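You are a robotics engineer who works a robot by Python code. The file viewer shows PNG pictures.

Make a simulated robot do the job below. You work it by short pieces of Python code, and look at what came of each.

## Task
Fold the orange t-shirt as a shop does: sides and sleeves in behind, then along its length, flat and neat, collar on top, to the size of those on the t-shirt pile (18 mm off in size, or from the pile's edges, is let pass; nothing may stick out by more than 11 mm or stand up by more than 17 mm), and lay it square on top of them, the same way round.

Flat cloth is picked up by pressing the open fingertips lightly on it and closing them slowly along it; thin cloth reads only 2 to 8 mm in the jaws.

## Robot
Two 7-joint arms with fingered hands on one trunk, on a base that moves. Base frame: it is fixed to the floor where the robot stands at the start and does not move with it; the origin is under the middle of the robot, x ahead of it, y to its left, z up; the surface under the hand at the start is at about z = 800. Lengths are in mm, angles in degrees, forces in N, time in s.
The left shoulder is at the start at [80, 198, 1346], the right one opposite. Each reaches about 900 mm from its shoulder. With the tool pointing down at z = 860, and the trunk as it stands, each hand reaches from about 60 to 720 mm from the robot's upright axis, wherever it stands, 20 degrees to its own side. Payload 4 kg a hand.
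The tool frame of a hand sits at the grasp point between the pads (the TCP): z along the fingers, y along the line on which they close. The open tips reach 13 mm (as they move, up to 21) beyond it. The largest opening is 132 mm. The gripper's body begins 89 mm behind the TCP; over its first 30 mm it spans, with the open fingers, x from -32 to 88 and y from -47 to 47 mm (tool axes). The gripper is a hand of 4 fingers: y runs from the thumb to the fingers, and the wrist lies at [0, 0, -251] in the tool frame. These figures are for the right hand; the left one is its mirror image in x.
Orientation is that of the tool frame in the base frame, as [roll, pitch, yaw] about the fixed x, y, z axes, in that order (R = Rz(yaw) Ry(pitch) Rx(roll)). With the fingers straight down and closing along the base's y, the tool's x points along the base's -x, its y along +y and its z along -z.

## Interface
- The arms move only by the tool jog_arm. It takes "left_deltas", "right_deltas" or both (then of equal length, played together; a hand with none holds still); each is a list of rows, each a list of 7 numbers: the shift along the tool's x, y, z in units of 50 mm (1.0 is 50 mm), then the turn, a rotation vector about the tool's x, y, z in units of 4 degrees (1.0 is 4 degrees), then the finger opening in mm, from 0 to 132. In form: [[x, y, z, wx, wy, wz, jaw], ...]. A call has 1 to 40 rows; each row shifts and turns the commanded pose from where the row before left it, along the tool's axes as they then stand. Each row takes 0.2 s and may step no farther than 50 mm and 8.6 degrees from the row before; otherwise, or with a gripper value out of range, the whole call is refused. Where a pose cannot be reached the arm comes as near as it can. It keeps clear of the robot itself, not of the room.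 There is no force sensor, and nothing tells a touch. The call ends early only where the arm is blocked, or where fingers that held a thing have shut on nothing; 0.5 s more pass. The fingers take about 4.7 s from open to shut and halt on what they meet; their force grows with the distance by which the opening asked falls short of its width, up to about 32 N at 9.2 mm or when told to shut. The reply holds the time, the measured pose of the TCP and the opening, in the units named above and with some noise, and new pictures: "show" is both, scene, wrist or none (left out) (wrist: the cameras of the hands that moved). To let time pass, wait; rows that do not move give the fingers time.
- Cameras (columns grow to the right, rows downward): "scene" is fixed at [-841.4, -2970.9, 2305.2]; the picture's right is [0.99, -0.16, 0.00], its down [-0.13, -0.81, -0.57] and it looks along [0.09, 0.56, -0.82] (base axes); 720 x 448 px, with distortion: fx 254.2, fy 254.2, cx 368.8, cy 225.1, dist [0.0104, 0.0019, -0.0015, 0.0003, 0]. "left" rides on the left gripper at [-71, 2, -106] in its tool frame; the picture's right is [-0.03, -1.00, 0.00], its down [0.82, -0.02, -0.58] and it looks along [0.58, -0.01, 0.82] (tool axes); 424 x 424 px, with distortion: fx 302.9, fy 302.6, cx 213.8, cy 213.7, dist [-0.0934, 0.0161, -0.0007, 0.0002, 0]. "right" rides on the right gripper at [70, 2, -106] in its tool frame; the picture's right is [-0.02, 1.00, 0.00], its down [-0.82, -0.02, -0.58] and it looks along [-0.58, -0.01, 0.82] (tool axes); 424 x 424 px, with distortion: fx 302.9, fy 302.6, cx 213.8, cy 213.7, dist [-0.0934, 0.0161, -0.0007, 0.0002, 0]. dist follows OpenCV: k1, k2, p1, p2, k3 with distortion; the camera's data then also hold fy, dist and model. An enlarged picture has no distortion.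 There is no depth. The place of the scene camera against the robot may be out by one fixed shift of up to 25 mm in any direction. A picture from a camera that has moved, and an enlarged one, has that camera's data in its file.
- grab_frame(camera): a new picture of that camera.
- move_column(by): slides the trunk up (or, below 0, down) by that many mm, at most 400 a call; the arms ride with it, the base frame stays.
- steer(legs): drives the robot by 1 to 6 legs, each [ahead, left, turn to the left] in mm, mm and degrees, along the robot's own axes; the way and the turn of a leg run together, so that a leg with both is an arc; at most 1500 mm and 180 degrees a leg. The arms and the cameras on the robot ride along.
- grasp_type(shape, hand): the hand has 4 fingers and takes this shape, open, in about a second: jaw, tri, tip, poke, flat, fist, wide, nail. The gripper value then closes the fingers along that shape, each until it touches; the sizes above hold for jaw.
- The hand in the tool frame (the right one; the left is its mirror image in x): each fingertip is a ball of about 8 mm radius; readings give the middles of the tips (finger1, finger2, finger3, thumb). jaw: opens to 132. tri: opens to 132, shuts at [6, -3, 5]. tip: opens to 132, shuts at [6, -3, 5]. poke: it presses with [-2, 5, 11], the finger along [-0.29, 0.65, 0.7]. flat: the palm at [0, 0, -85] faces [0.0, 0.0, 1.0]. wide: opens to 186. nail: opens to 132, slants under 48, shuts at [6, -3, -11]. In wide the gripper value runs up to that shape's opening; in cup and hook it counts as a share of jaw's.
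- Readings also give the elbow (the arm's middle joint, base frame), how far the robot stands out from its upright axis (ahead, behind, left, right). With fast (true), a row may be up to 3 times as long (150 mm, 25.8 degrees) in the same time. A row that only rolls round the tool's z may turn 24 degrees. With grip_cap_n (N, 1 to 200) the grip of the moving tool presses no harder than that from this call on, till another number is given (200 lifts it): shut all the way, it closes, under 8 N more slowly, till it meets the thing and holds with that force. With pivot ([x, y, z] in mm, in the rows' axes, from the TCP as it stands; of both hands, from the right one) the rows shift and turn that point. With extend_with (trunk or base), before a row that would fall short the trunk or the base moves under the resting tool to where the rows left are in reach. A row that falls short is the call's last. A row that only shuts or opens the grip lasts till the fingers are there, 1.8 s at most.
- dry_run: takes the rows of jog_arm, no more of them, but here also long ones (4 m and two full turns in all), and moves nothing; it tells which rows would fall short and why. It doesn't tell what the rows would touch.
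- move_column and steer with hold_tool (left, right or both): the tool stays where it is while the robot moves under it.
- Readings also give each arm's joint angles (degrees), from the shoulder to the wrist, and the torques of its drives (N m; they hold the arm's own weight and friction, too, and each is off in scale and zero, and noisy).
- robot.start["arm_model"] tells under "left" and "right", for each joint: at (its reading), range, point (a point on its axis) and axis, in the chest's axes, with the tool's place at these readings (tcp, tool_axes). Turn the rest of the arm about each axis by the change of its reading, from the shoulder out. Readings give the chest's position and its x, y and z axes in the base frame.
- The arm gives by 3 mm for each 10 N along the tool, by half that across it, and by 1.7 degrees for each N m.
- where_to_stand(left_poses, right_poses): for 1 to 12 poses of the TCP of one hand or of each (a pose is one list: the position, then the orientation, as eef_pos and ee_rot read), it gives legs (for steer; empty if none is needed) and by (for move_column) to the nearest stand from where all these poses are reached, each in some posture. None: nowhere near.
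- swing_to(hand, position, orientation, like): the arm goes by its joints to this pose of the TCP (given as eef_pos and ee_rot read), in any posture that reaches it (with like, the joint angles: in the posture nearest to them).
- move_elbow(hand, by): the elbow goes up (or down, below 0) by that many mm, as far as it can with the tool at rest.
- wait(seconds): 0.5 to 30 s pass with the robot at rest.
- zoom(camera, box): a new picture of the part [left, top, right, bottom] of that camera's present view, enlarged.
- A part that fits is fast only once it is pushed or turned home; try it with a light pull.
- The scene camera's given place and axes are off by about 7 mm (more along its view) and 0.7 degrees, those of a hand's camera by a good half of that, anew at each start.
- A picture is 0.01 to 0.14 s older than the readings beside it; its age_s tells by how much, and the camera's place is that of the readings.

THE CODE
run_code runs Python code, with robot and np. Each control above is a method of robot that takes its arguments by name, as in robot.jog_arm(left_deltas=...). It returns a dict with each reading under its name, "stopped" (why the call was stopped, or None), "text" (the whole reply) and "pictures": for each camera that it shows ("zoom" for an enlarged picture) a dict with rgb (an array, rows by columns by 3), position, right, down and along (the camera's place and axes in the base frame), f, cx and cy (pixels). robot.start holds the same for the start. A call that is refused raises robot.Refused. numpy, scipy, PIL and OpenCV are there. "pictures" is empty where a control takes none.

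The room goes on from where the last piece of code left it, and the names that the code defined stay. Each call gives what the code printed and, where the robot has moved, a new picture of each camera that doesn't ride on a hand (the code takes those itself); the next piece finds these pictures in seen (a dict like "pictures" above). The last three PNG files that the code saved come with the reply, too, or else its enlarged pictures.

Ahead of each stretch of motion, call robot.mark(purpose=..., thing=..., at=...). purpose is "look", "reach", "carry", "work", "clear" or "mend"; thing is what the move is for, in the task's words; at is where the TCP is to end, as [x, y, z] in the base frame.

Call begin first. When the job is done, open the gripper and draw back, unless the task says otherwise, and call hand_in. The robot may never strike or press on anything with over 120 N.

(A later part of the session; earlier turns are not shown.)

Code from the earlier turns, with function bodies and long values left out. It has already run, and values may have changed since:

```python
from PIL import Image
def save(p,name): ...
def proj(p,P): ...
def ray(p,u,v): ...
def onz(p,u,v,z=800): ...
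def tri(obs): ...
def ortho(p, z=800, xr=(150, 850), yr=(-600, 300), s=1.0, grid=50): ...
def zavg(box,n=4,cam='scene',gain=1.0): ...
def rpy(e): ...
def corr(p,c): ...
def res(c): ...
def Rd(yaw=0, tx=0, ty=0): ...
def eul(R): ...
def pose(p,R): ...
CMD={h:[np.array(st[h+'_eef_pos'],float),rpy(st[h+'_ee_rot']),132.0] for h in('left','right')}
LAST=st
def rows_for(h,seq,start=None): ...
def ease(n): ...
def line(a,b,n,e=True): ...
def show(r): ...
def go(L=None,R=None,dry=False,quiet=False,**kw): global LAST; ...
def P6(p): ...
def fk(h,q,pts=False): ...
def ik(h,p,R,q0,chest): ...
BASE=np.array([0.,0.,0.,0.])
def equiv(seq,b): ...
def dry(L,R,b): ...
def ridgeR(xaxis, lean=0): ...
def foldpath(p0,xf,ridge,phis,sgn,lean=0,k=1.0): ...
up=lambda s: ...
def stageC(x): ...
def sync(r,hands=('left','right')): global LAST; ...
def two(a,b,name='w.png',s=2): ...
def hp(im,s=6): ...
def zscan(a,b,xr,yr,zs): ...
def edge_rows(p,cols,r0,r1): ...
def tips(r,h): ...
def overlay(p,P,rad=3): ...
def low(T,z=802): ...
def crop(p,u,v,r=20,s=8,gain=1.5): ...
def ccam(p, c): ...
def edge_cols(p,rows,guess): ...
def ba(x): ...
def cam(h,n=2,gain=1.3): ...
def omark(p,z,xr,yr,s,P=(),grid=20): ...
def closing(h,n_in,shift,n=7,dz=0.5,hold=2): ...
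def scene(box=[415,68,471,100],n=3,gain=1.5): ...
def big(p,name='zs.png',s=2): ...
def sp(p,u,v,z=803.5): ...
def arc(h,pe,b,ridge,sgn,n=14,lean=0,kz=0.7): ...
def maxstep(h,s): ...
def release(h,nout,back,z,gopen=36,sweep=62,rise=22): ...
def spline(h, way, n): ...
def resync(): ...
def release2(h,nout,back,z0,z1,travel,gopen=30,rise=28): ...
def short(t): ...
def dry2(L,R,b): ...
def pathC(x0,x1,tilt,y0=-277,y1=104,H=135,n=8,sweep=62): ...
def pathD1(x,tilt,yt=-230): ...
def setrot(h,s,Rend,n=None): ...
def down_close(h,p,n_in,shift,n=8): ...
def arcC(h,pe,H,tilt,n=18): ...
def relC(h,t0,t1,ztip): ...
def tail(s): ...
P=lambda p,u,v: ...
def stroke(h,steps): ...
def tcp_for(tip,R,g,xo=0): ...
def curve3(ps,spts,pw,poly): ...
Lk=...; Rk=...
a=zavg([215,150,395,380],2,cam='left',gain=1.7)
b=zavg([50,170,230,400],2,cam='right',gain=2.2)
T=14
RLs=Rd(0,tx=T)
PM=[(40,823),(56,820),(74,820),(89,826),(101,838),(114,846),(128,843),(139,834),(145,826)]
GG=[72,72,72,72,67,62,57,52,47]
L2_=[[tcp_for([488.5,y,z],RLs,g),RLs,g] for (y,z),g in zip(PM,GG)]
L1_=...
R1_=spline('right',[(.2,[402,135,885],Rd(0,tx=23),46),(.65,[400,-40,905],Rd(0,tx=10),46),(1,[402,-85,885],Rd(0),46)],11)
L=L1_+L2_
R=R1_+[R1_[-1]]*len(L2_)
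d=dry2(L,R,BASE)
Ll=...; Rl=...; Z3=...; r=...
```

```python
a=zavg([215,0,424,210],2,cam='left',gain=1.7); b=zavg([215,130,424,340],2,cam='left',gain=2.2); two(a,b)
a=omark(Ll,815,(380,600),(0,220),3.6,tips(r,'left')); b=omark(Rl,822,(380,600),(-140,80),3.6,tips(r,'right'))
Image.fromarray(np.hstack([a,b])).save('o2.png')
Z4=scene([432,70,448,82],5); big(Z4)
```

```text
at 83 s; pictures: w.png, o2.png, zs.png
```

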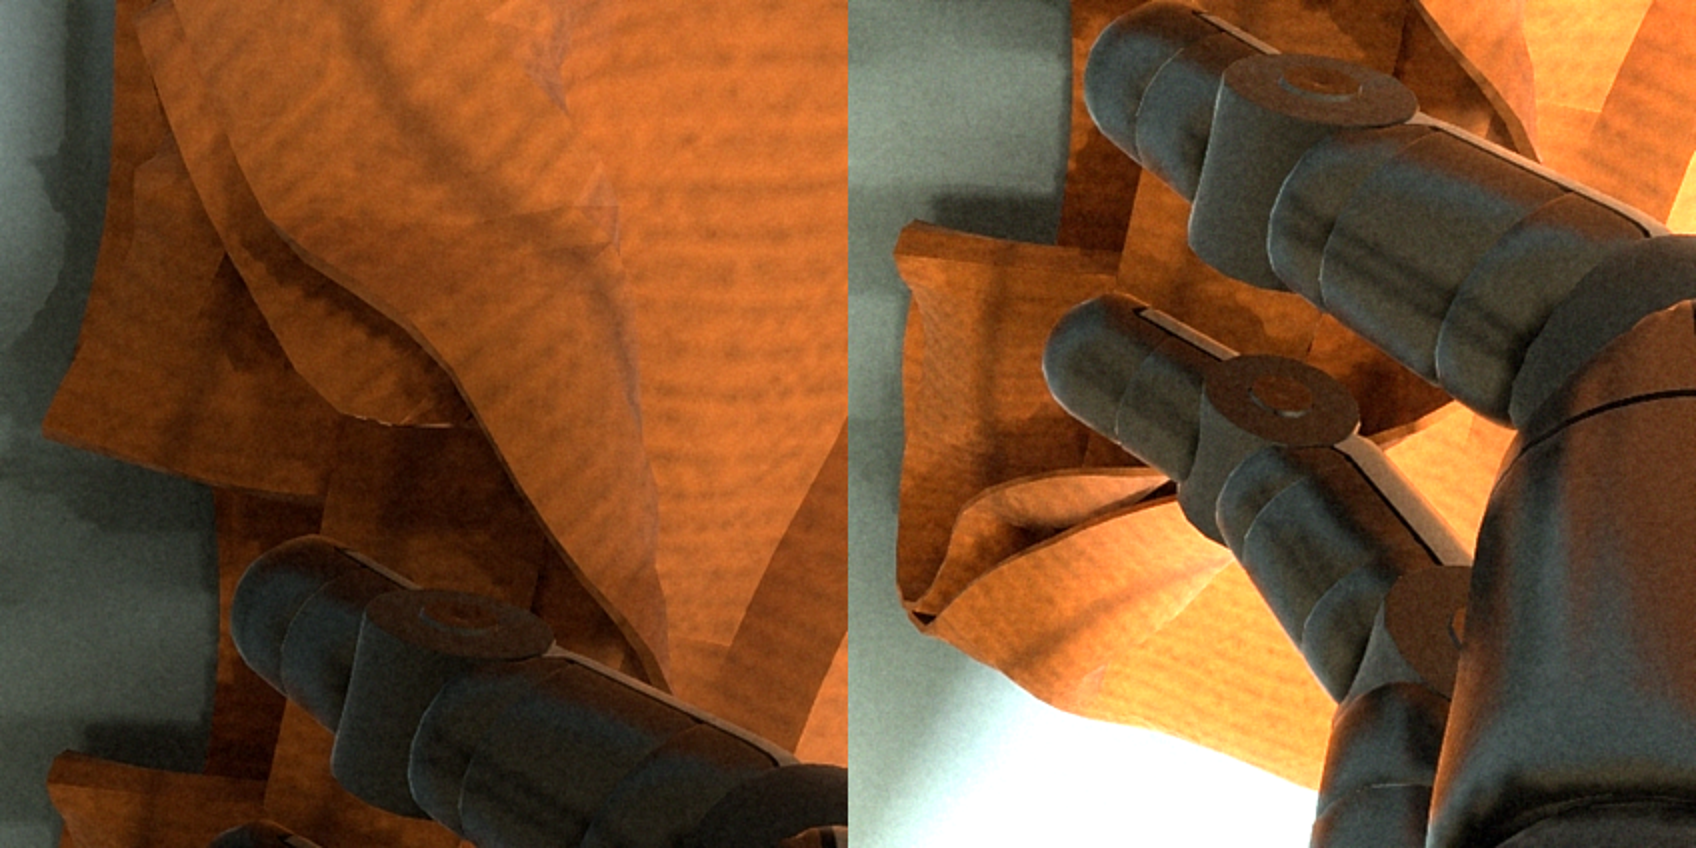

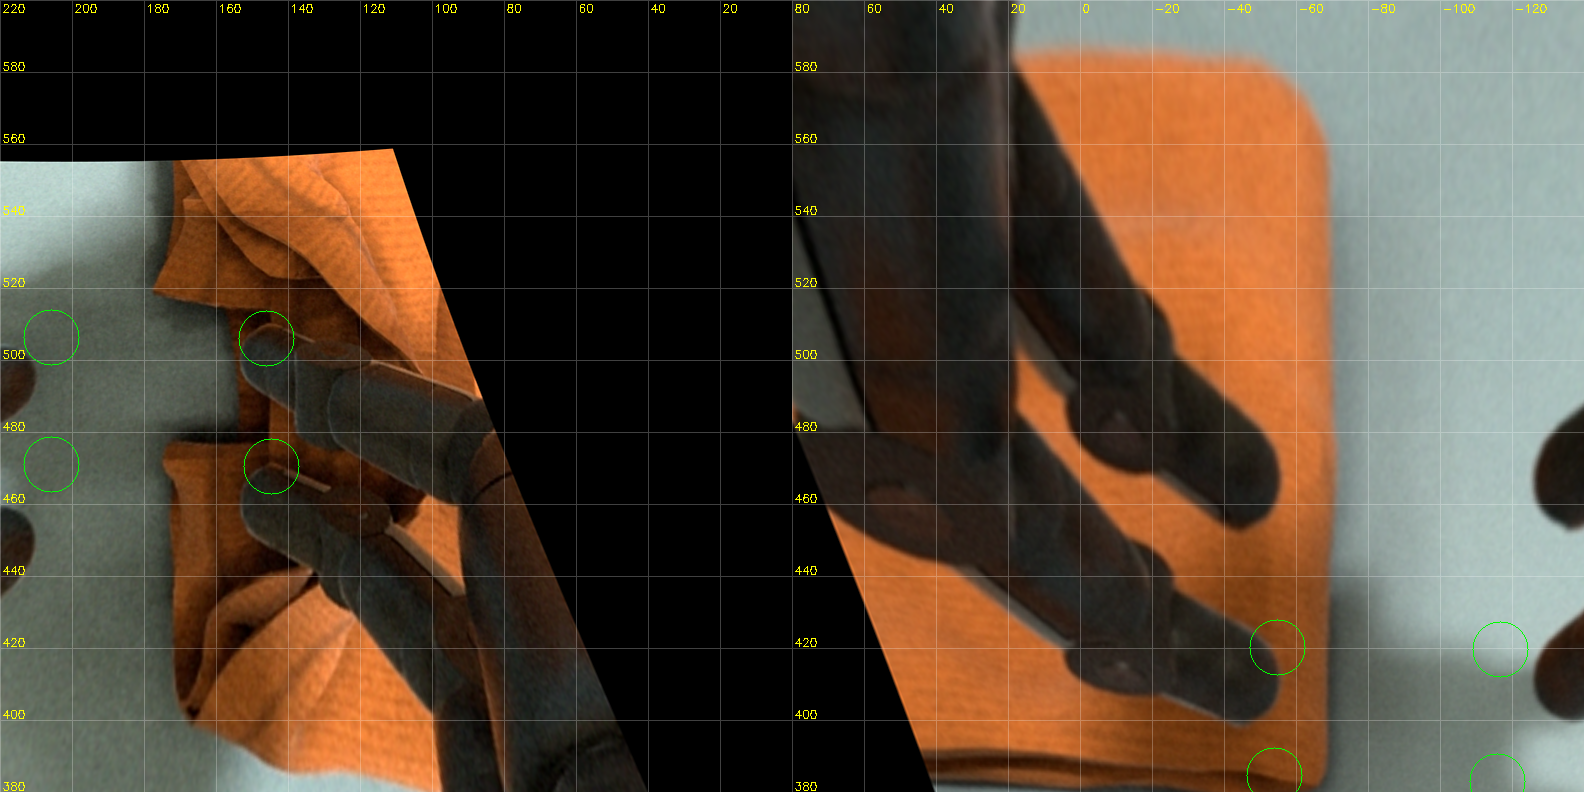

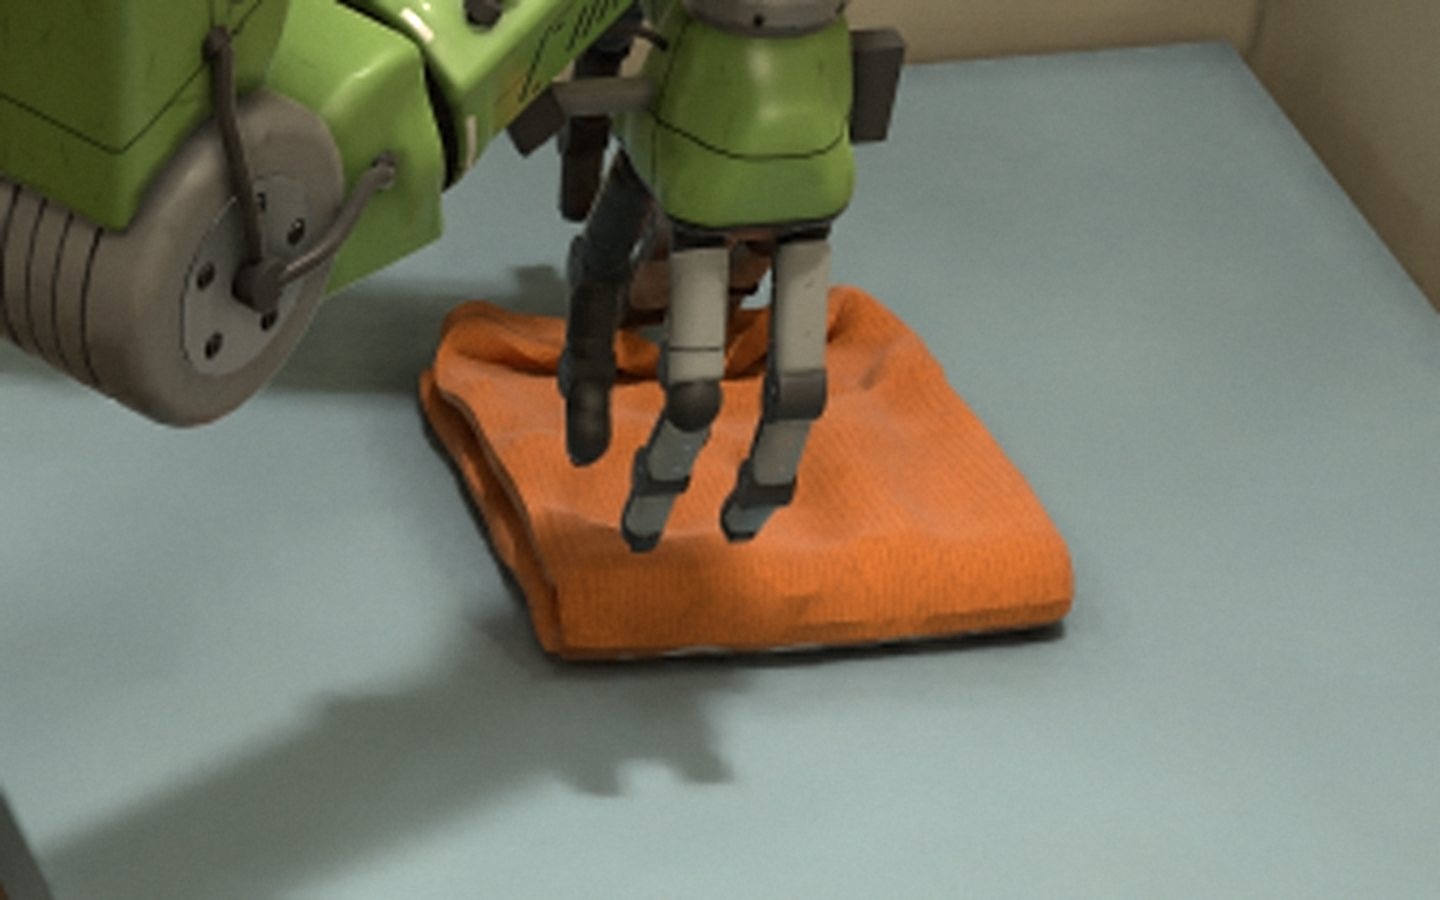

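```python
resync()
robot.mark(purpose='mend',thing='orange t-shirt: hold it and push the middle of the hem out flat',at=[488,215,835])
RLs=Rd(0,tx=22); RRg=Rd(0,tx=4)
L1_=spline('left',[(.25,tcp_for([488,135,852],Rd(0,tx=16),54),Rd(0,tx=16),54),(.65,tcp_for([488,76,848],Rd(0,tx=21),66),Rd(0,tx=21),66),(1,tcp_for([488,72,821],RLs,66),RLs,66)],9)
R1_=spline('right',[(.5,[411,-58,862],RRg,36),(1,[412,-55,816],RRg,34)],8); R1_+=[R1_[-1]]
PM=[(80,819.5),(92,819),(105,819),(118,818.5),(131,818),(144,817),(157,816.5),(169,816.5),(179,818),(186,830)]
L2_=[[tcp_for([488.5,y,z],RLs,66),RLs,66] for (y,z) in PM]
L=L1_+L2_; R=R1_+[R1_[-1]]*len(L2_)
d=dry2(L,R,BASE); print(d,maxstep('left',L),maxstep('right',R))
if d=='ok':
    r=go(L,R)
    Lm=cam('left',gain=1.6); Rm=cam('right',gain=1.6); two(Lm,Rm)
    Z3=scene([428,66,456,88],3); big(Z3)
```

```text
ok (np.float64(19.29141255714198), np.float64(1.6670420444541714)) (np.float64(13.815425592538553), np.float64(1.4687500000000004))
t 87.8 stopped None
left pos [488.4, 222.4, 849.3] cmd [488.5 222.1 850. ] rot [157.7, 0.3, 179.9] grip 66.0
   tips [[-18.1, 40.6, 5.1], [17.6, 41.1, 5.5], [17.9, -40.5, 5.4], [-19.2, -41.1, 5.9]] 
   q [-2.6, -51.7, 63.9, 83.9, 114.4, 124.4, -124.2] tau [-0.16, 1.82, 7.84, 7.89, -0.51, -0.16, 0.02]
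right pos [412.8, -54.5, 818.9] cmd [412. -55. 816.] rot [175.5, 0.4, 179.9] grip 35.4
   tips [[18.1, 24.9, 4.7], [-18.3, 26.1, 5.3], [-18.2, -25.3, 4.8], [18.2, -26.0, 4.9]] 
   q [-40.0, -21.2, 17.8, 109.4, 136.7, 130.0, 74.0] tau [-0.32, 2.76, 5.33, 3.9, 0.09, 0.05, -0.04]
chest [133.8, -0.0, 1346.3] base [135.4, 1.0, -10.1]
at 88 s; pictures: scene, w.png, zs.png
```

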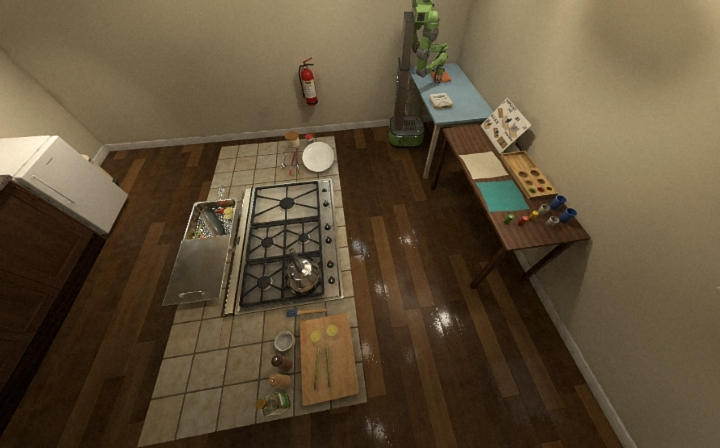

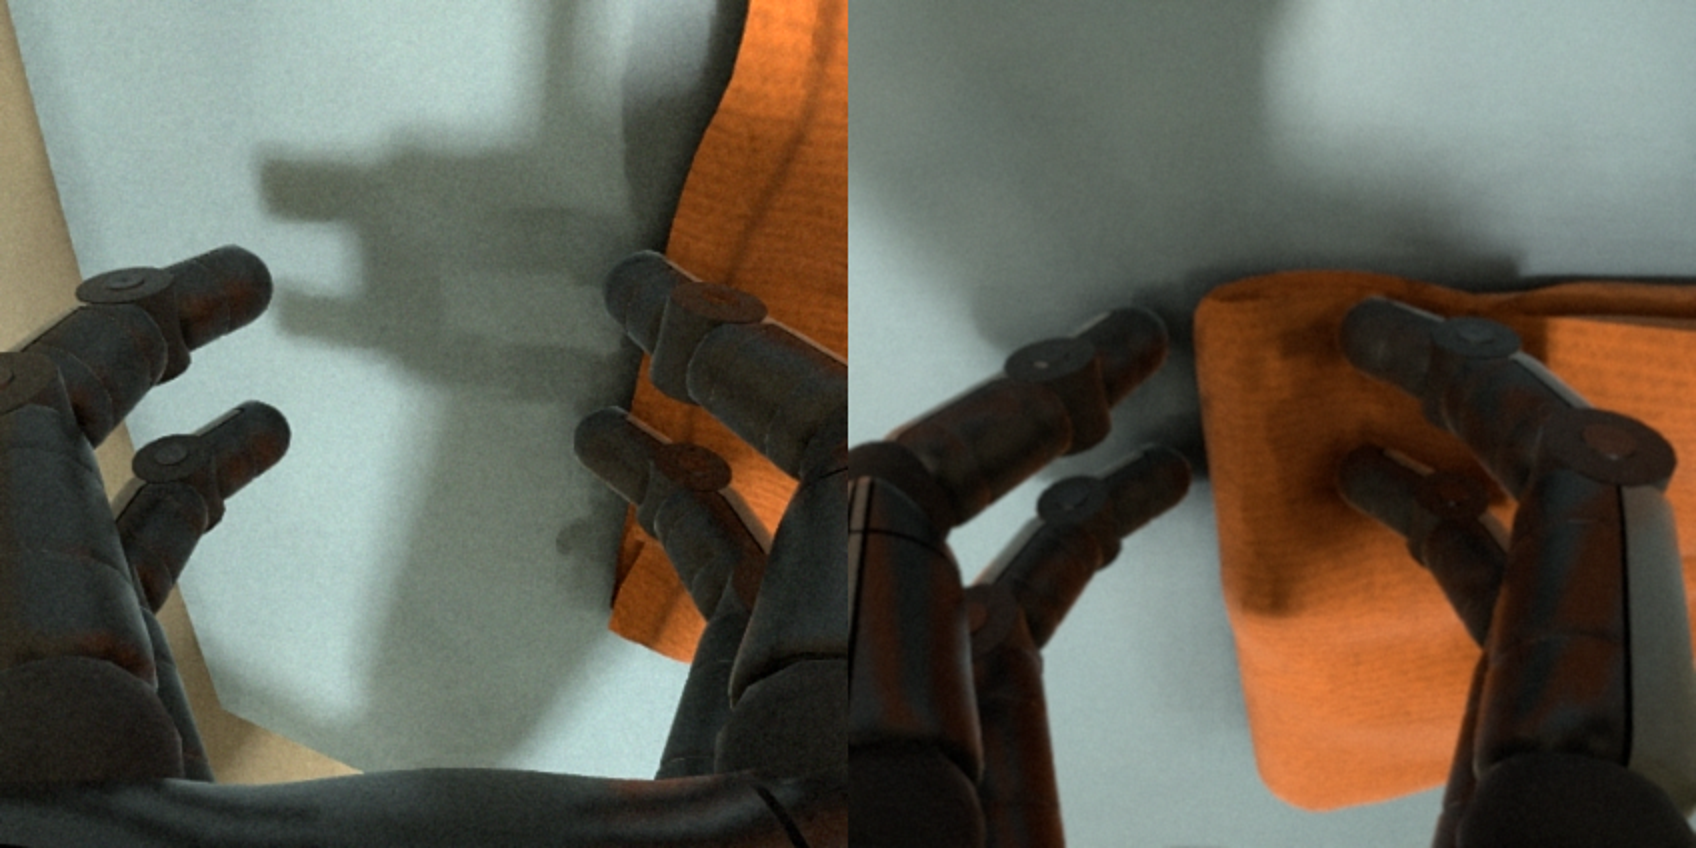

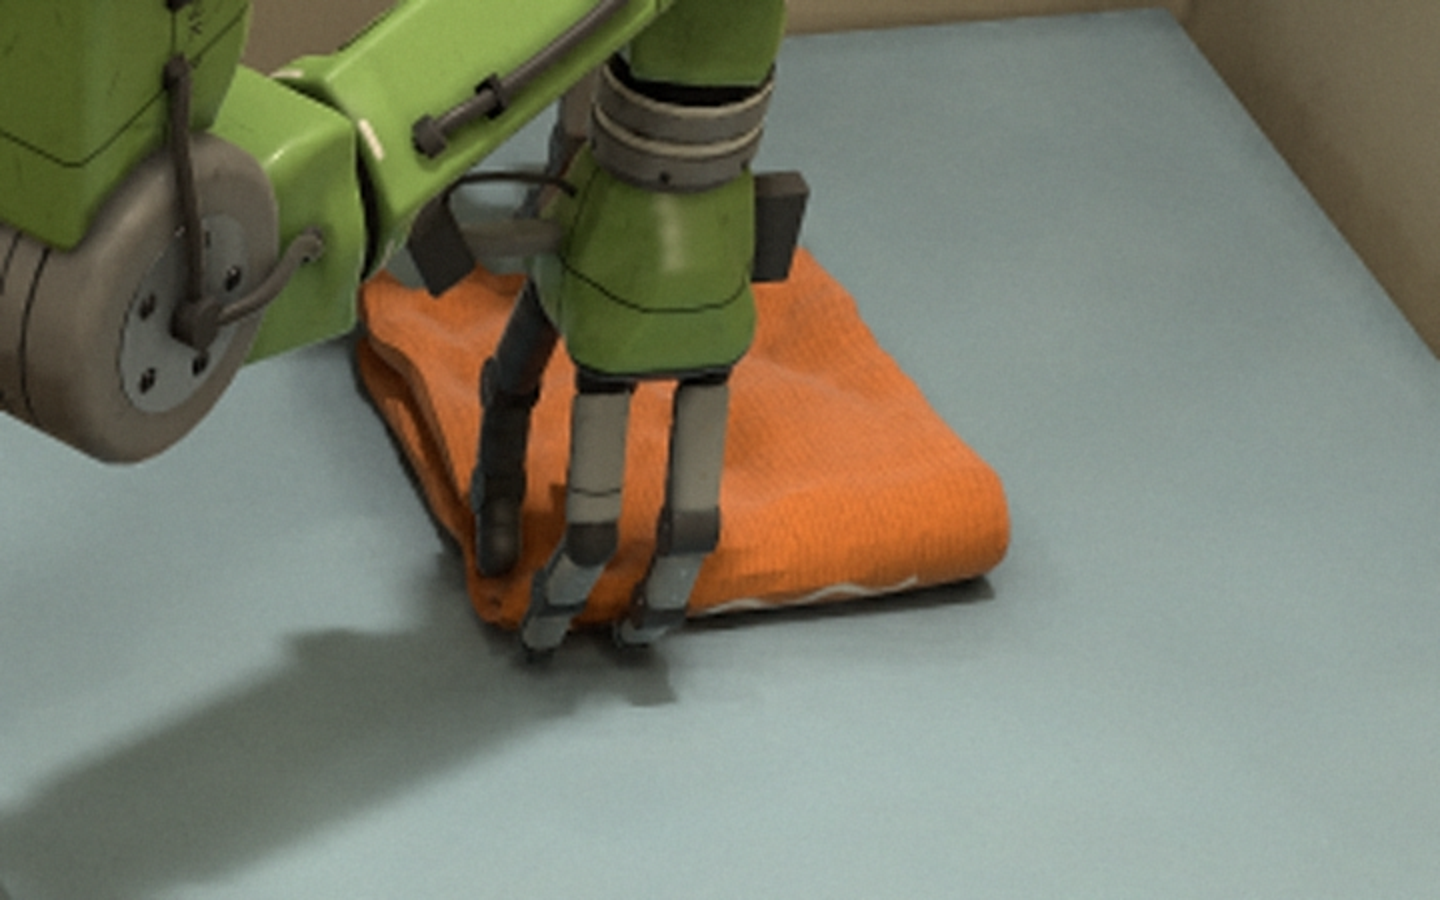

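```python
print('hem',[onz(Lm,u/2,v/2,815).round() for u,v in [(748,0),(705,125),(668,240),(630,410),(612,620)]])
CMD['left'][0]=np.array(LAST['left_eef_pos'],float)
robot.mark(purpose='reach',thing='orange t-shirt, fold end',at=[549,-50,818])
L=spline('left',[(.45,[512,185,900],Rd(0,tx=15),60),(1,[548,90,905],Rd(0,tx=6),52)],6)
print(maxstep('left',L)); 
r=go(L,None)
Ln_=cam('left',gain=1.5); two(Ln_,cam('right',gain=1.5))
a=omark(Ln_,818,(360,600),(-100,200),3,tips(r,'left')); b=omark(Rm,822,(360,600),(-120,80),3,tips(r,'right'))
Image.fromarray(np.hstack([a,b])).save('o2.png')
```

```text
hem [array([558., 178., 815.]), array([537., 181., 815.]), array([514., 183., 815.]), array([471., 182., 815.]), array([392., 170., 815.])]
(np.float64(36.87910494967077), np.float64(2.7783113088380937))
t 89.6 stopped None
left pos [547.7, 89.0, 904.8] cmd [548.  90. 905.] rot [173.8, 0.2, 179.9] grip 51.0
   tips [[-18.4, 34.2, 5.0], [18.0, 33.4, 5.2], [18.2, -33.9, 5.1], [-17.9, -33.5, 4.6]] 
   q [-11.6, -38.0, 72.5, 73.3, 118.6, 141.7, -125.7] tau [0.19, 5.63, 9.15, 8.65, -0.12, -0.15, 0.02]
right pos [412.8, -54.5, 819.1] cmd [412. -55. 816.] rot [175.5, 0.5, -180.0] grip 34.8
   tips [[18.1, 24.9, 4.7], [-17.5, 25.0, 5.0], [-18.2, -25.3, 4.8], [18.2, -26.0, 4.9]] 
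   q [-40.0, -21.3, 17.8, 109.5, 136.8, 129.9, 74.1] tau [0.02, 2.69, 5.11, 3.84, 0.1, -0.04, 0.04]
chest [133.8, -0.1, 1346.3] base [135.4, 1.0, -10.1]
at 90 s; pictures: scene, w.png, o2.png
```

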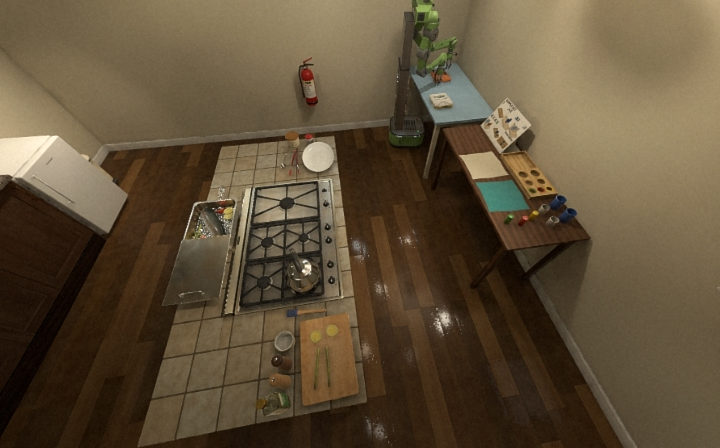

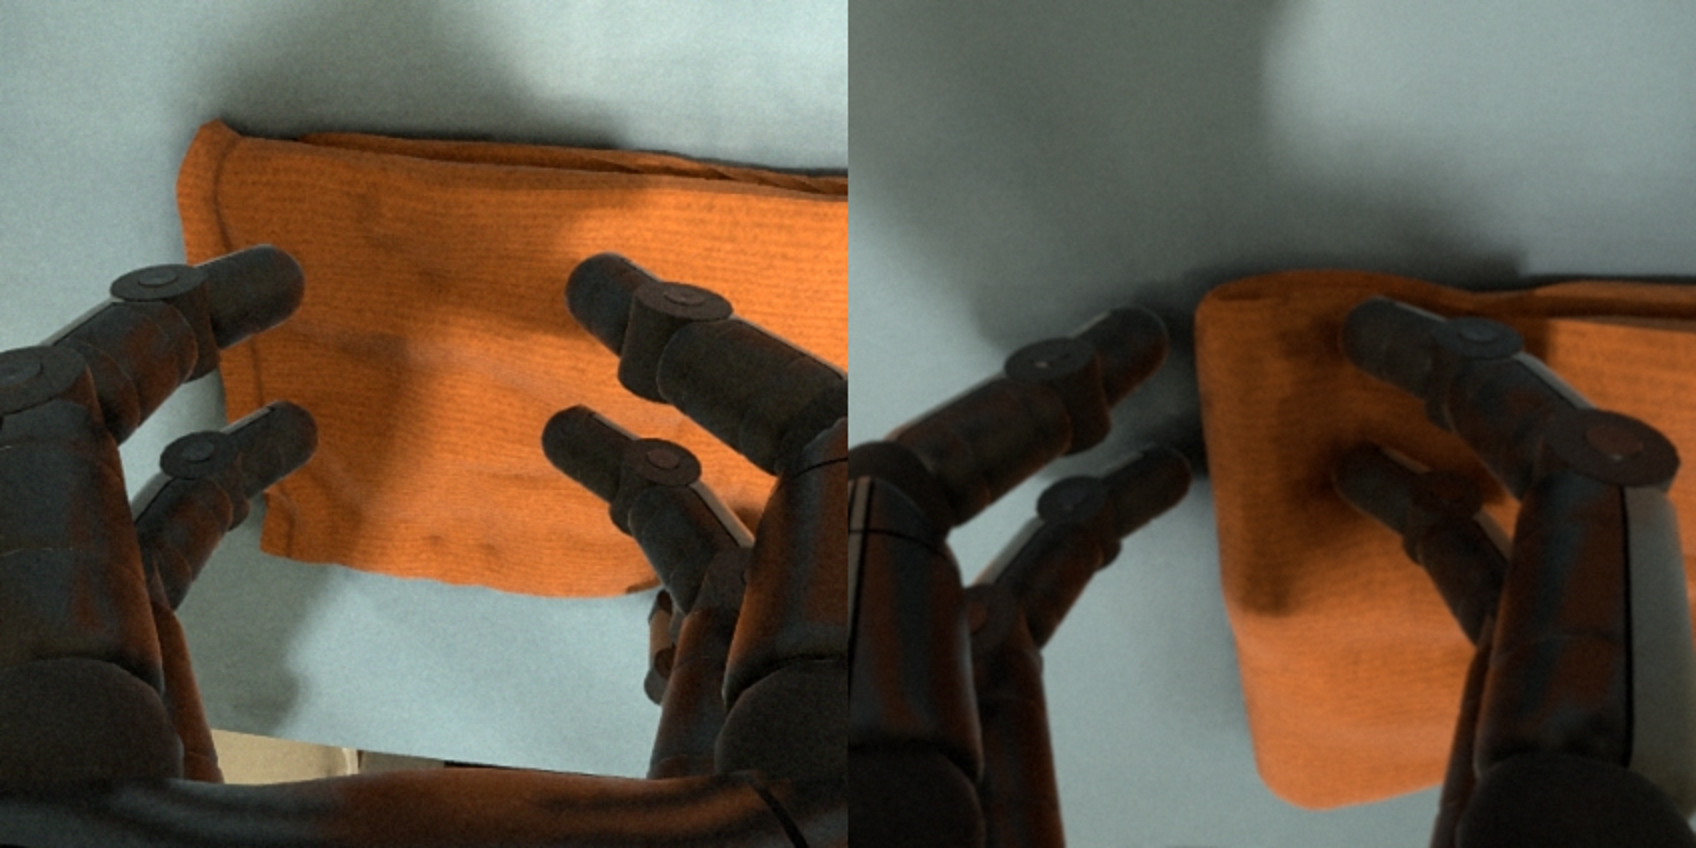

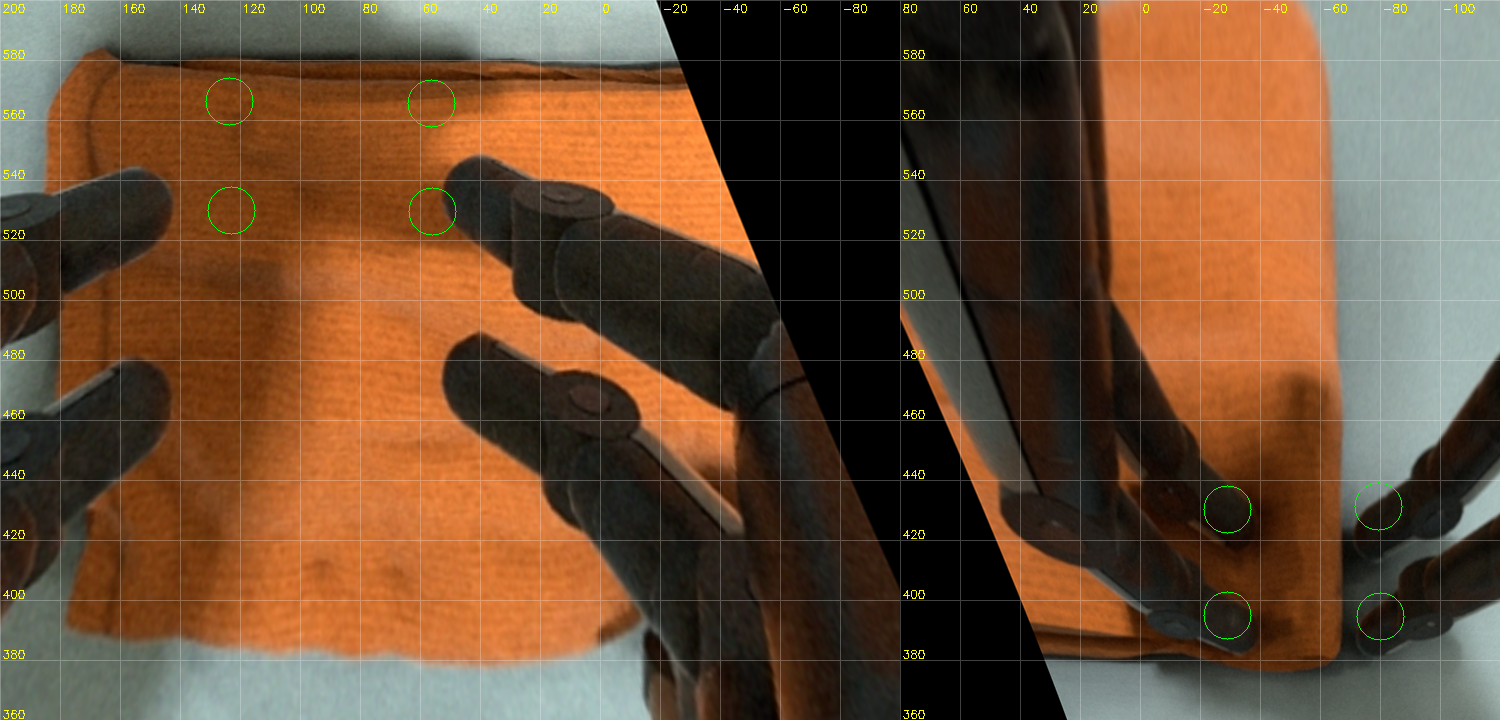

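```python
def from_tips(x,outer,inner,yaw=0):
    # hand pose from the (y,z) of the outer (-y) and inner (+y) tip middles
    o=np.array(outer,float); i=np.array(inner,float); d=i-o; D=np.linalg.norm(d)
    a=np.degrees(np.arctan2(d[1],d[0])); R=Rd(yaw,tx=a); m=(o+i)/2
    return [np.array([x,m[0],m[1]])-R@np.array([0,0,5.]),R,max(0,D-16)]
CMD['left'][0]=np.array(LAST['left_eef_pos'],float)
gl=from_tips(549,(-76,814),(-18,820)); gr=from_tips(412,(-80,813.5),(-27,819.5))
print(gl[0],gl[2],gr[0],gr[2])
L=spline('left',[(.45,[549,-35,885],gl[1],46),(.62,gl[0]+[0,0,38],gl[1],gl[2]),(1,gl[0],gl[1],gl[2])],11)
R=[[CMD['right'][0].copy(),CMD['right'][1],CMD['right'][2]]]*8+line(CMD['right'],gr,3)
d=dry2(L,R,BASE); print(d,maxstep('left',L))
if d=='ok':
    r=go(L,R)
    Lo=cam('left',gain=1.6); Ro=cam('right',gain=1.7); two(Lo,Ro)
    Z3=scene([428,66,456,88],3); big(Z3)
    print(tips(r,'left').round(1),tips(r,'right').round(1))
```

```text
[549.         -47.51449576 821.97345897] 42.309518948453004 [412.         -54.06244508 821.46826484] 37.33854141237835
ok (np.float64(36.024013304337615), np.float64(0.030781563847899387))
t 92.3 stopped None
left pos [550.1, -47.6, 821.9] cmd [549.  -47.5 822. ] rot [173.7, 0.2, 179.9] grip 42.9
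   tips [[-17.7, 30.5, 5.4], [18.7, 29.8, 5.4], [17.6, -30.2, 5.4], [-17.8, -29.1, 5.6]] 
   q [-30.3, -12.9, 47.8, 63.1, 129.7, 127.4, -96.1] tau [-0.1, 7.15, 9.01, 7.32, -0.06, 0.0, 0.01]
right pos [412.4, -54.7, 821.5] cmd [412.  -54.1 821.5] rot [173.6, 0.2, 179.9] grip 38.1
   tips [[17.8, 29.6, 5.7], [-18.4, 28.5, 6.7], [-18.0, -25.8, 5.0], [18.3, -27.0, 5.2]] 
   q [-38.4, -21.9, 17.7, 110.5, 139.1, 129.3, 73.4] tau [0.17, 4.24, 7.1, 6.42, 0.1, 0.27, -0.01]
chest [135.0, -0.5, 1346.3] base [135.4, 1.0, -10.1]
[[567.9 -16.7 819.9]
 [531.5 -17.4 819.7]
 [532.5 -77.  813.2]
 [567.9 -75.9 813.2]] [[394.7 -24.6 819.1]
 [430.9 -25.7 818.1]
 [430.4 -79.8 813.7]
 [394.1 -80.9 813.3]]
at 93 s; pictures: scene, w.png, zs.png
```

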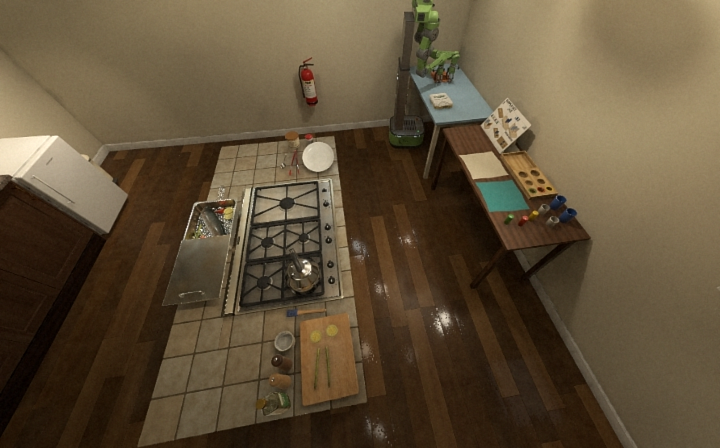

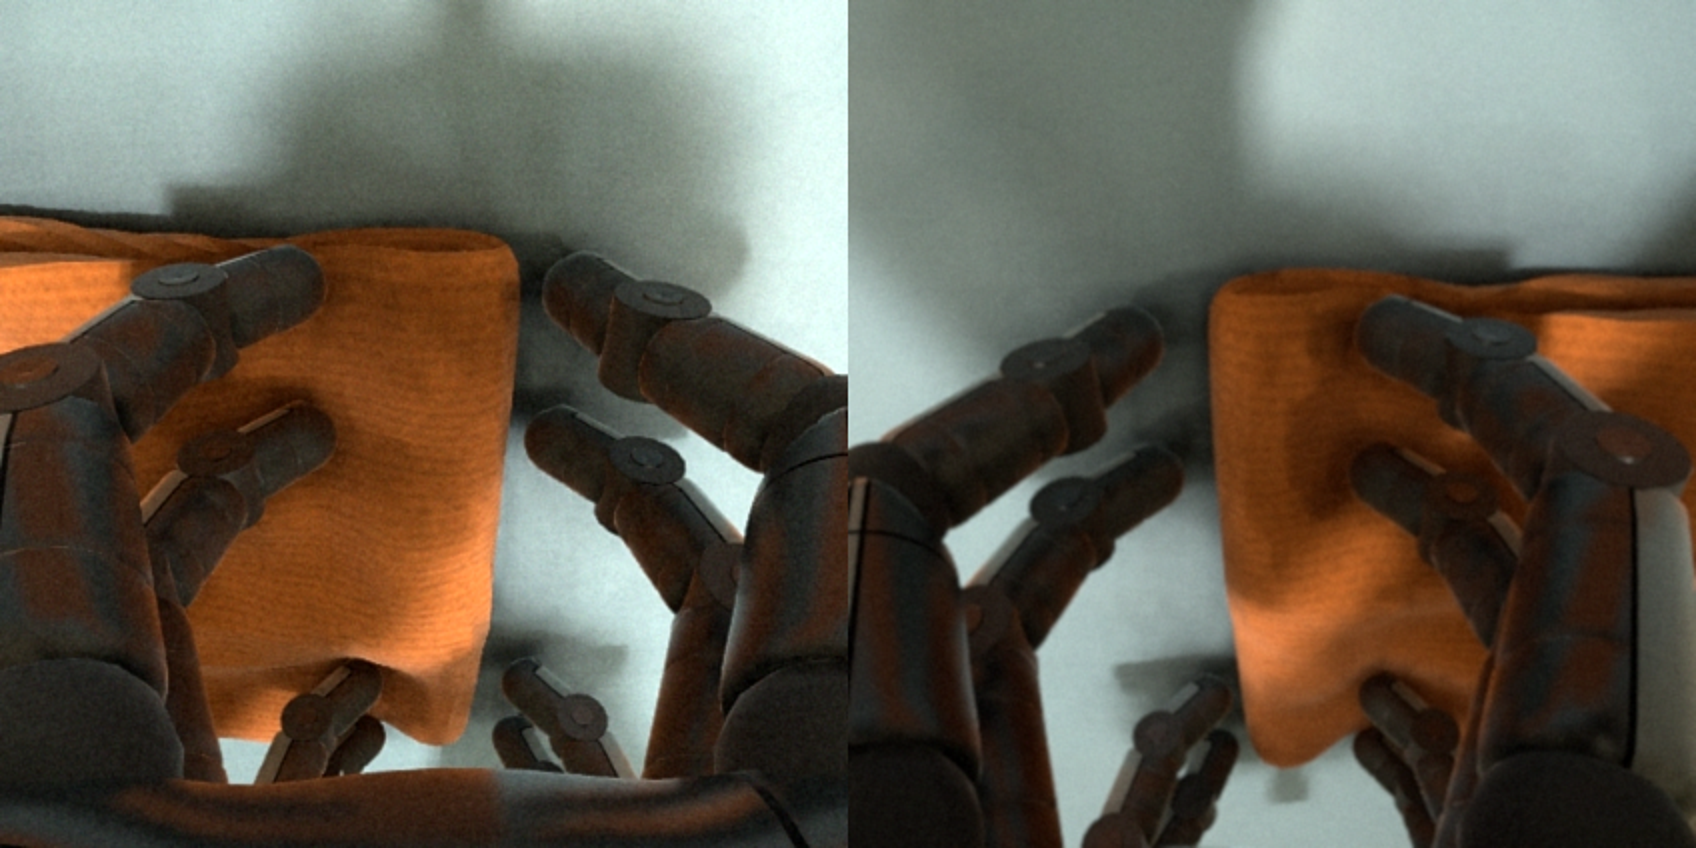

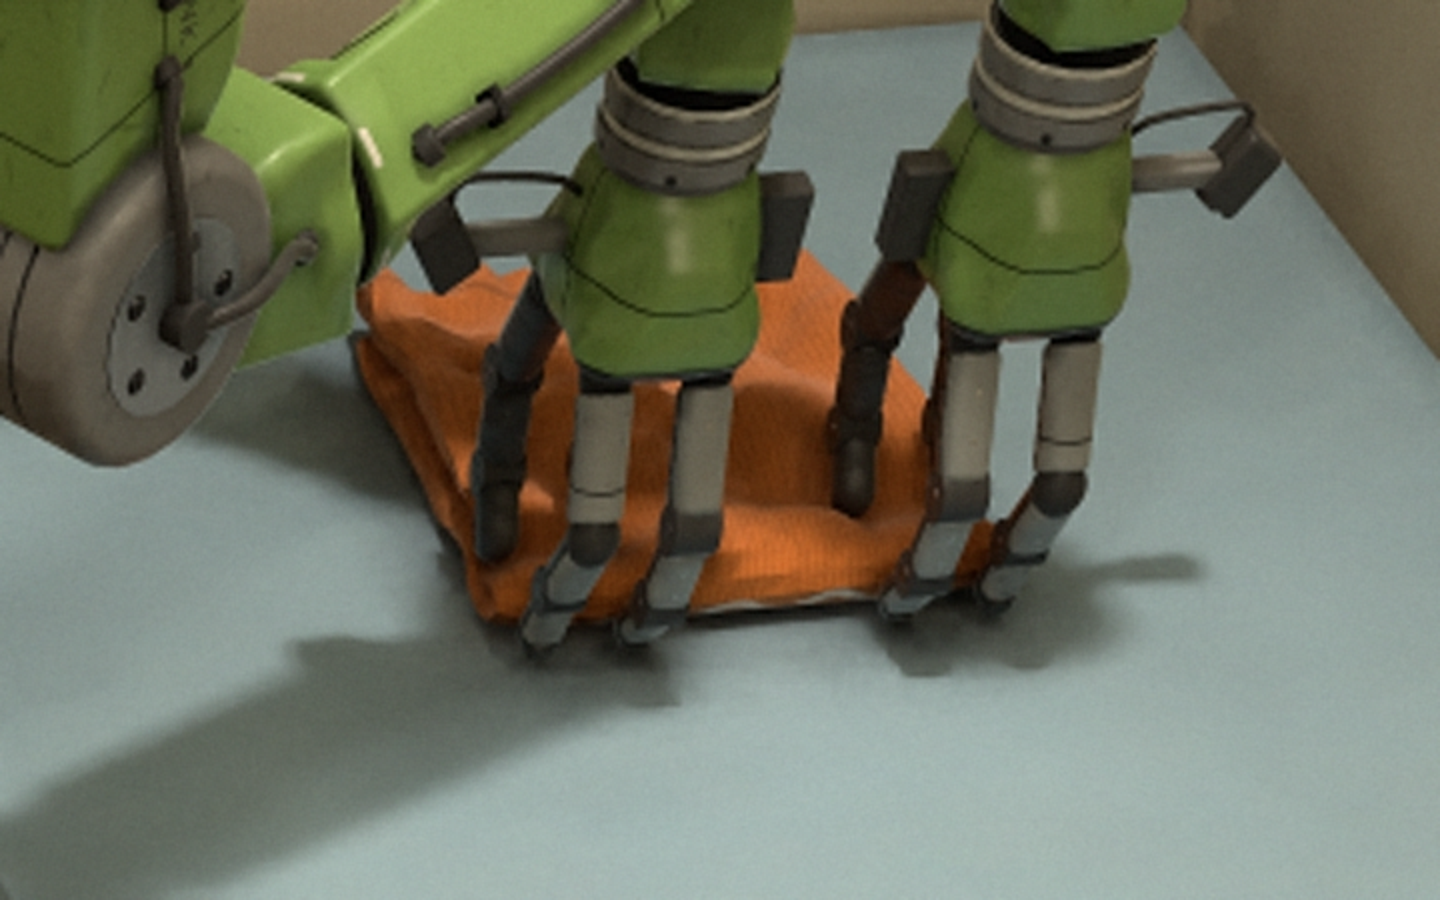

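```python
robot.mark(purpose='carry',thing='folded orange t-shirt, to the t-shirt pile',at=[249,-360,858])
def cl(x,o0,o1,inn,n): return [from_tips(x,np.array(o0)+(np.array(o1)-o0)*(i+1)/n,inn) for i in range(n)]
L=cl(549,(-76,814),(-53,816.5),(-18,820),5); R=cl(412,(-80,813.5),(-58,816),(-26,819.5),5)
r=go(L,R)
Lp_=cam('left',gain=1.6); Rp_=cam('right',gain=1.7); two(Lp_,Rp_)
Z3=scene([428,66,456,88],3); big(Z3)
print(tips(r,'left').round(1),tips(r,'right').round(1))
```

```text
t 94.1 stopped None
left pos [550.5, -36.2, 823.1] cmd [549.  -36.  823.2] rot [173.9, 0.1, 179.9] grip 15.3
   tips [[-17.7, 9.1, 2.1], [19.1, 10.0, 2.2], [18.1, -10.8, 2.8], [-18.2, -11.4, 2.6]] 
   q [-28.9, -14.8, 48.7, 64.4, 129.5, 127.7, -97.7] tau [0.24, 7.93, 8.06, 7.18, -0.26, -0.08, -0.01]
right pos [412.9, -43.0, 822.7] cmd [412.  -42.5 822.7] rot [173.7, 0.2, 179.9] grip 13.8
   tips [[18.3, 7.2, 2.3], [-17.4, 10.9, 4.1], [-18.0, -7.1, 2.1], [17.8, -9.9, 2.6]] 
   q [-40.6, -20.7, 17.8, 109.6, 138.6, 129.7, 75.3] tau [0.46, 3.53, 6.7, 7.35, 0.2, 0.11, -0.11]
chest [134.9, -0.5, 1346.3] base [135.4, 1.0, -10.1]
[[568.2 -27.  822. ]
 [531.4 -26.  821.9]
 [532.4 -46.6 819.1]
 [568.7 -47.3 819.3]] [[394.6 -35.6 821.1]
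 [430.3 -31.7 819.9]
 [430.9 -49.9 819.9]
 [395.1 -52.5 819. ]]
at 95 s; pictures: scene, w.png, zs.png
```

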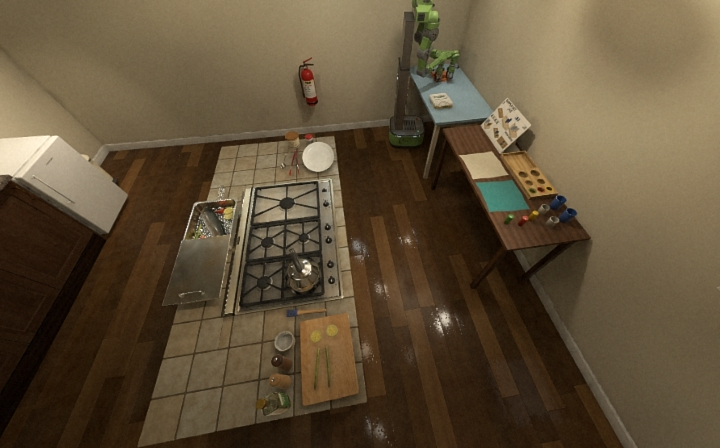

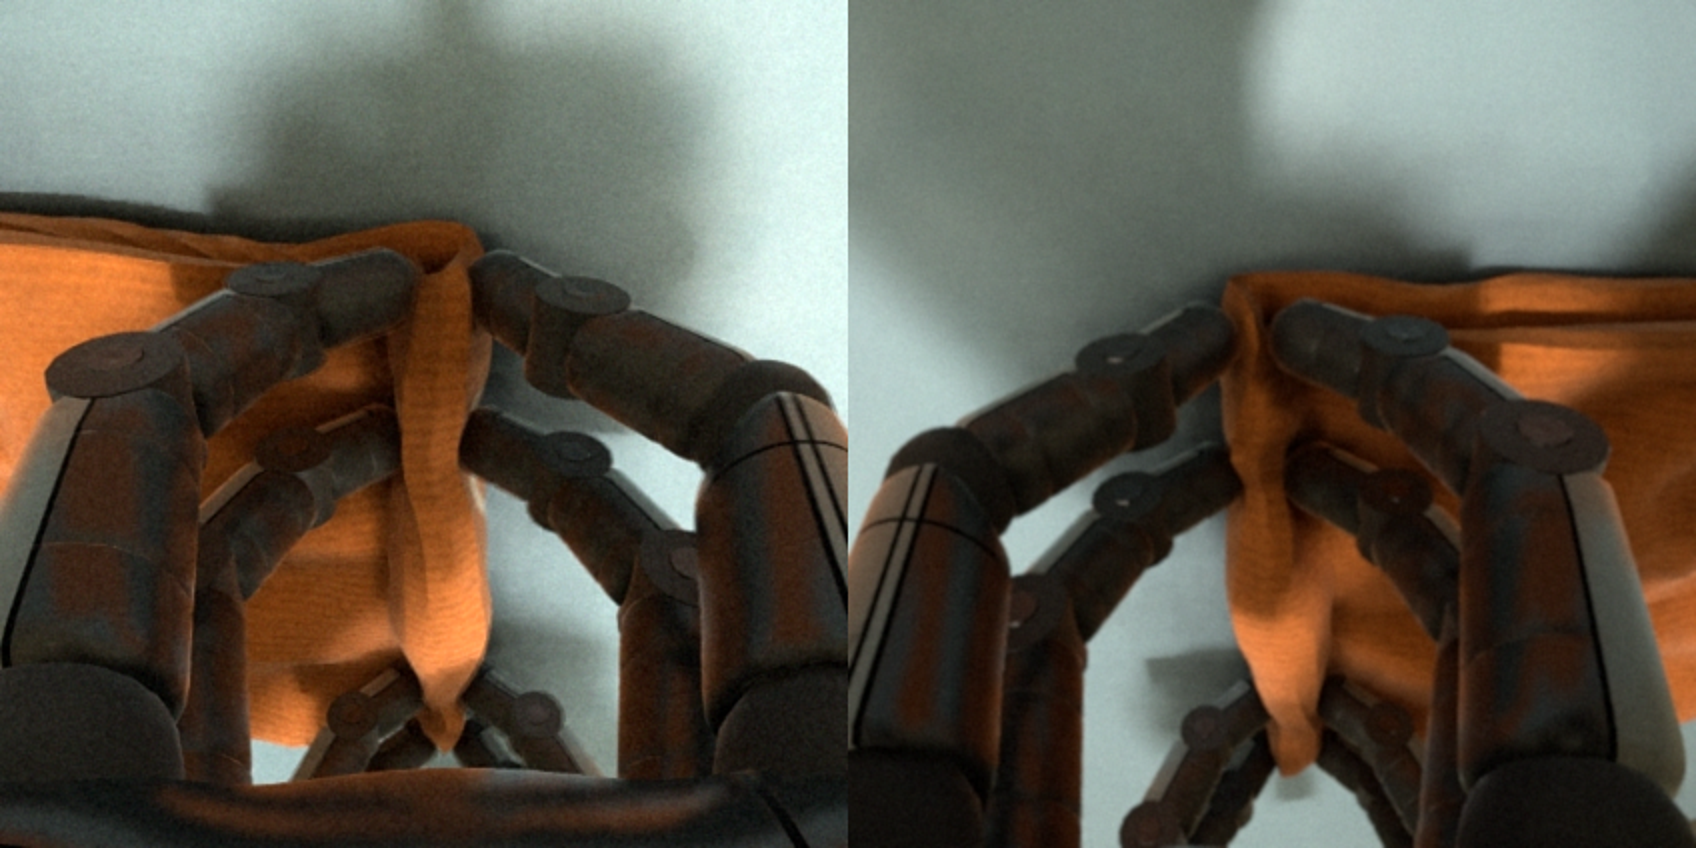

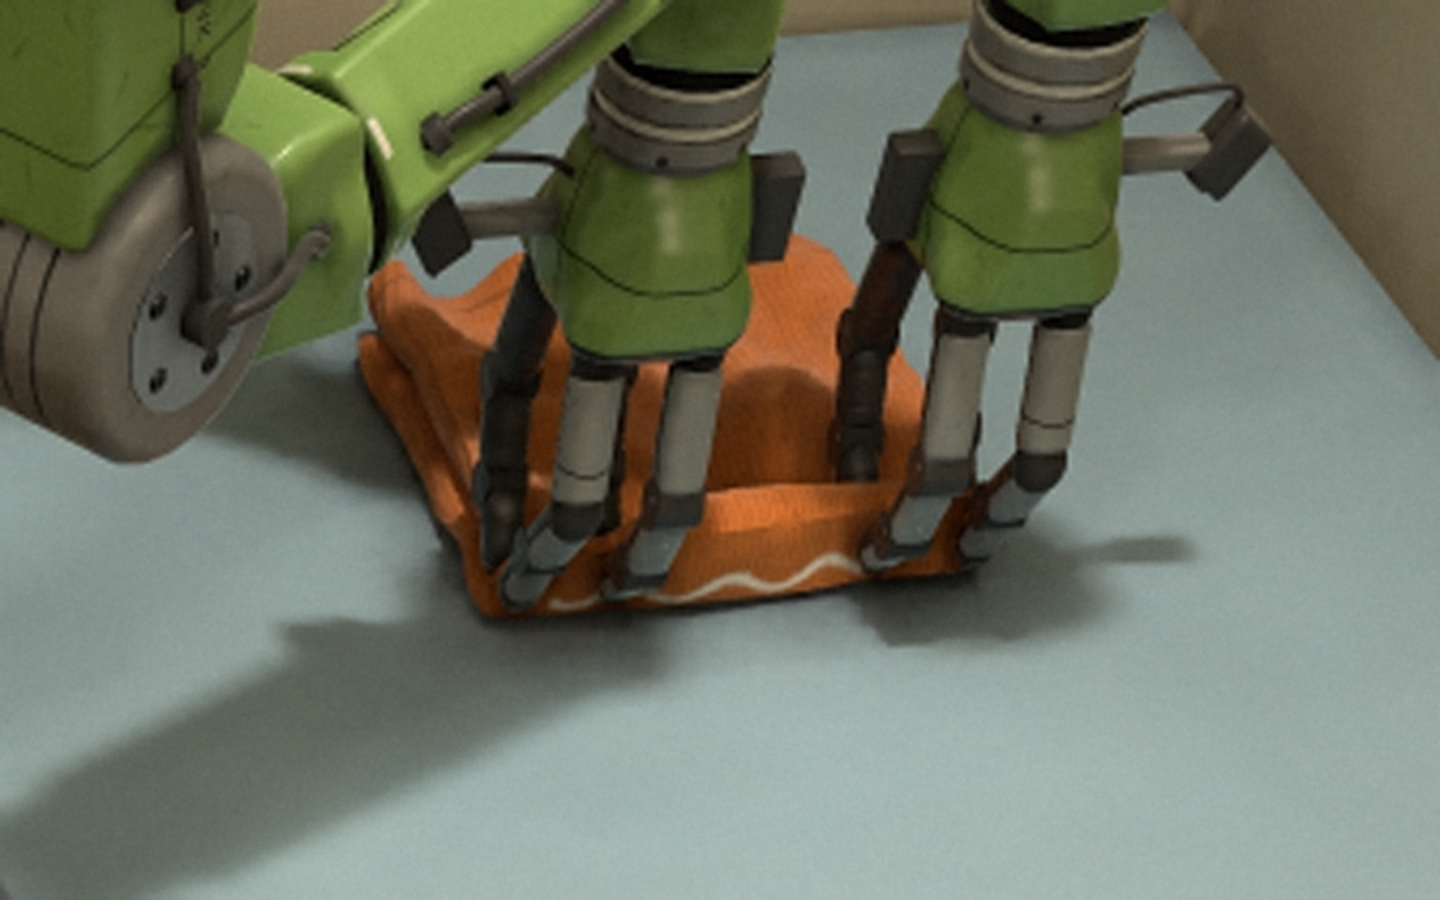

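```python
Z4=scene([434,74,450,84],6,gain=1.8); big(Z4)
a=zavg([150,90,300,400],2,cam='left',gain=1.8); b=zavg([130,110,280,410],2,cam='right',gain=2.2); two(a,b)
for u,v in [(835,558),(790,582),(740,578),(690,598),(555,603),(780,487),(710,492),(875,483)]:
    o,d=ray(Z3,u/2-.25,v/2-.25); print((u,v),[(o+d*(y-o[1])/d[1]).round(0) for y in (-55,-50,-45,-40)])
print('shoulder',sp(Z3,365,335,812),'hem n',sp(Z3,390,262,830),'hem f',sp(Z3,800,235,825))
print('base line',sp(Z3,490,617,802),sp(Z3,730,601,802),sp(Z3,975,578,802))
```

```text
(835, 558) [array([512., -55., 818.]), array([514., -50., 816.]), array([516., -45., 813.]), array([519., -40., 810.])]
(790, 582) [array([497., -55., 811.]), array([499., -50., 808.]), array([501., -45., 806.]), array([503., -40., 803.])]
(740, 578) [array([477., -55., 814.]), array([479., -50., 811.]), array([481., -45., 809.]), array([484., -40., 806.])]
(690, 598) [array([459., -55., 808.]), array([461., -50., 806.]), array([464., -45., 803.]), array([466., -40., 800.])]
(555, 603) [array([408., -55., 810.]), array([410., -50., 808.]), array([412., -45., 805.]), array([414., -40., 803.])]
(780, 487) [array([484., -55., 845.]), array([487., -50., 843.]), array([489., -45., 840.]), array([491., -40., 838.])]
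(710, 492) [array([458., -55., 845.]), array([460., -50., 843.]), array([462., -45., 840.]), array([465., -40., 838.])]
(875, 483) [array([521., -55., 844.]), array([523., -50., 841.]), array([525., -45., 839.]), array([527., -40., 836.])]
shoulder [396. 150. 812.] hem n [407. 166. 830.] hem f [572. 172. 825.]
base line [388. -44. 802.] [478. -48. 802.] [572. -46. 802.]
at 95 s; pictures: zs.png, w.png
```

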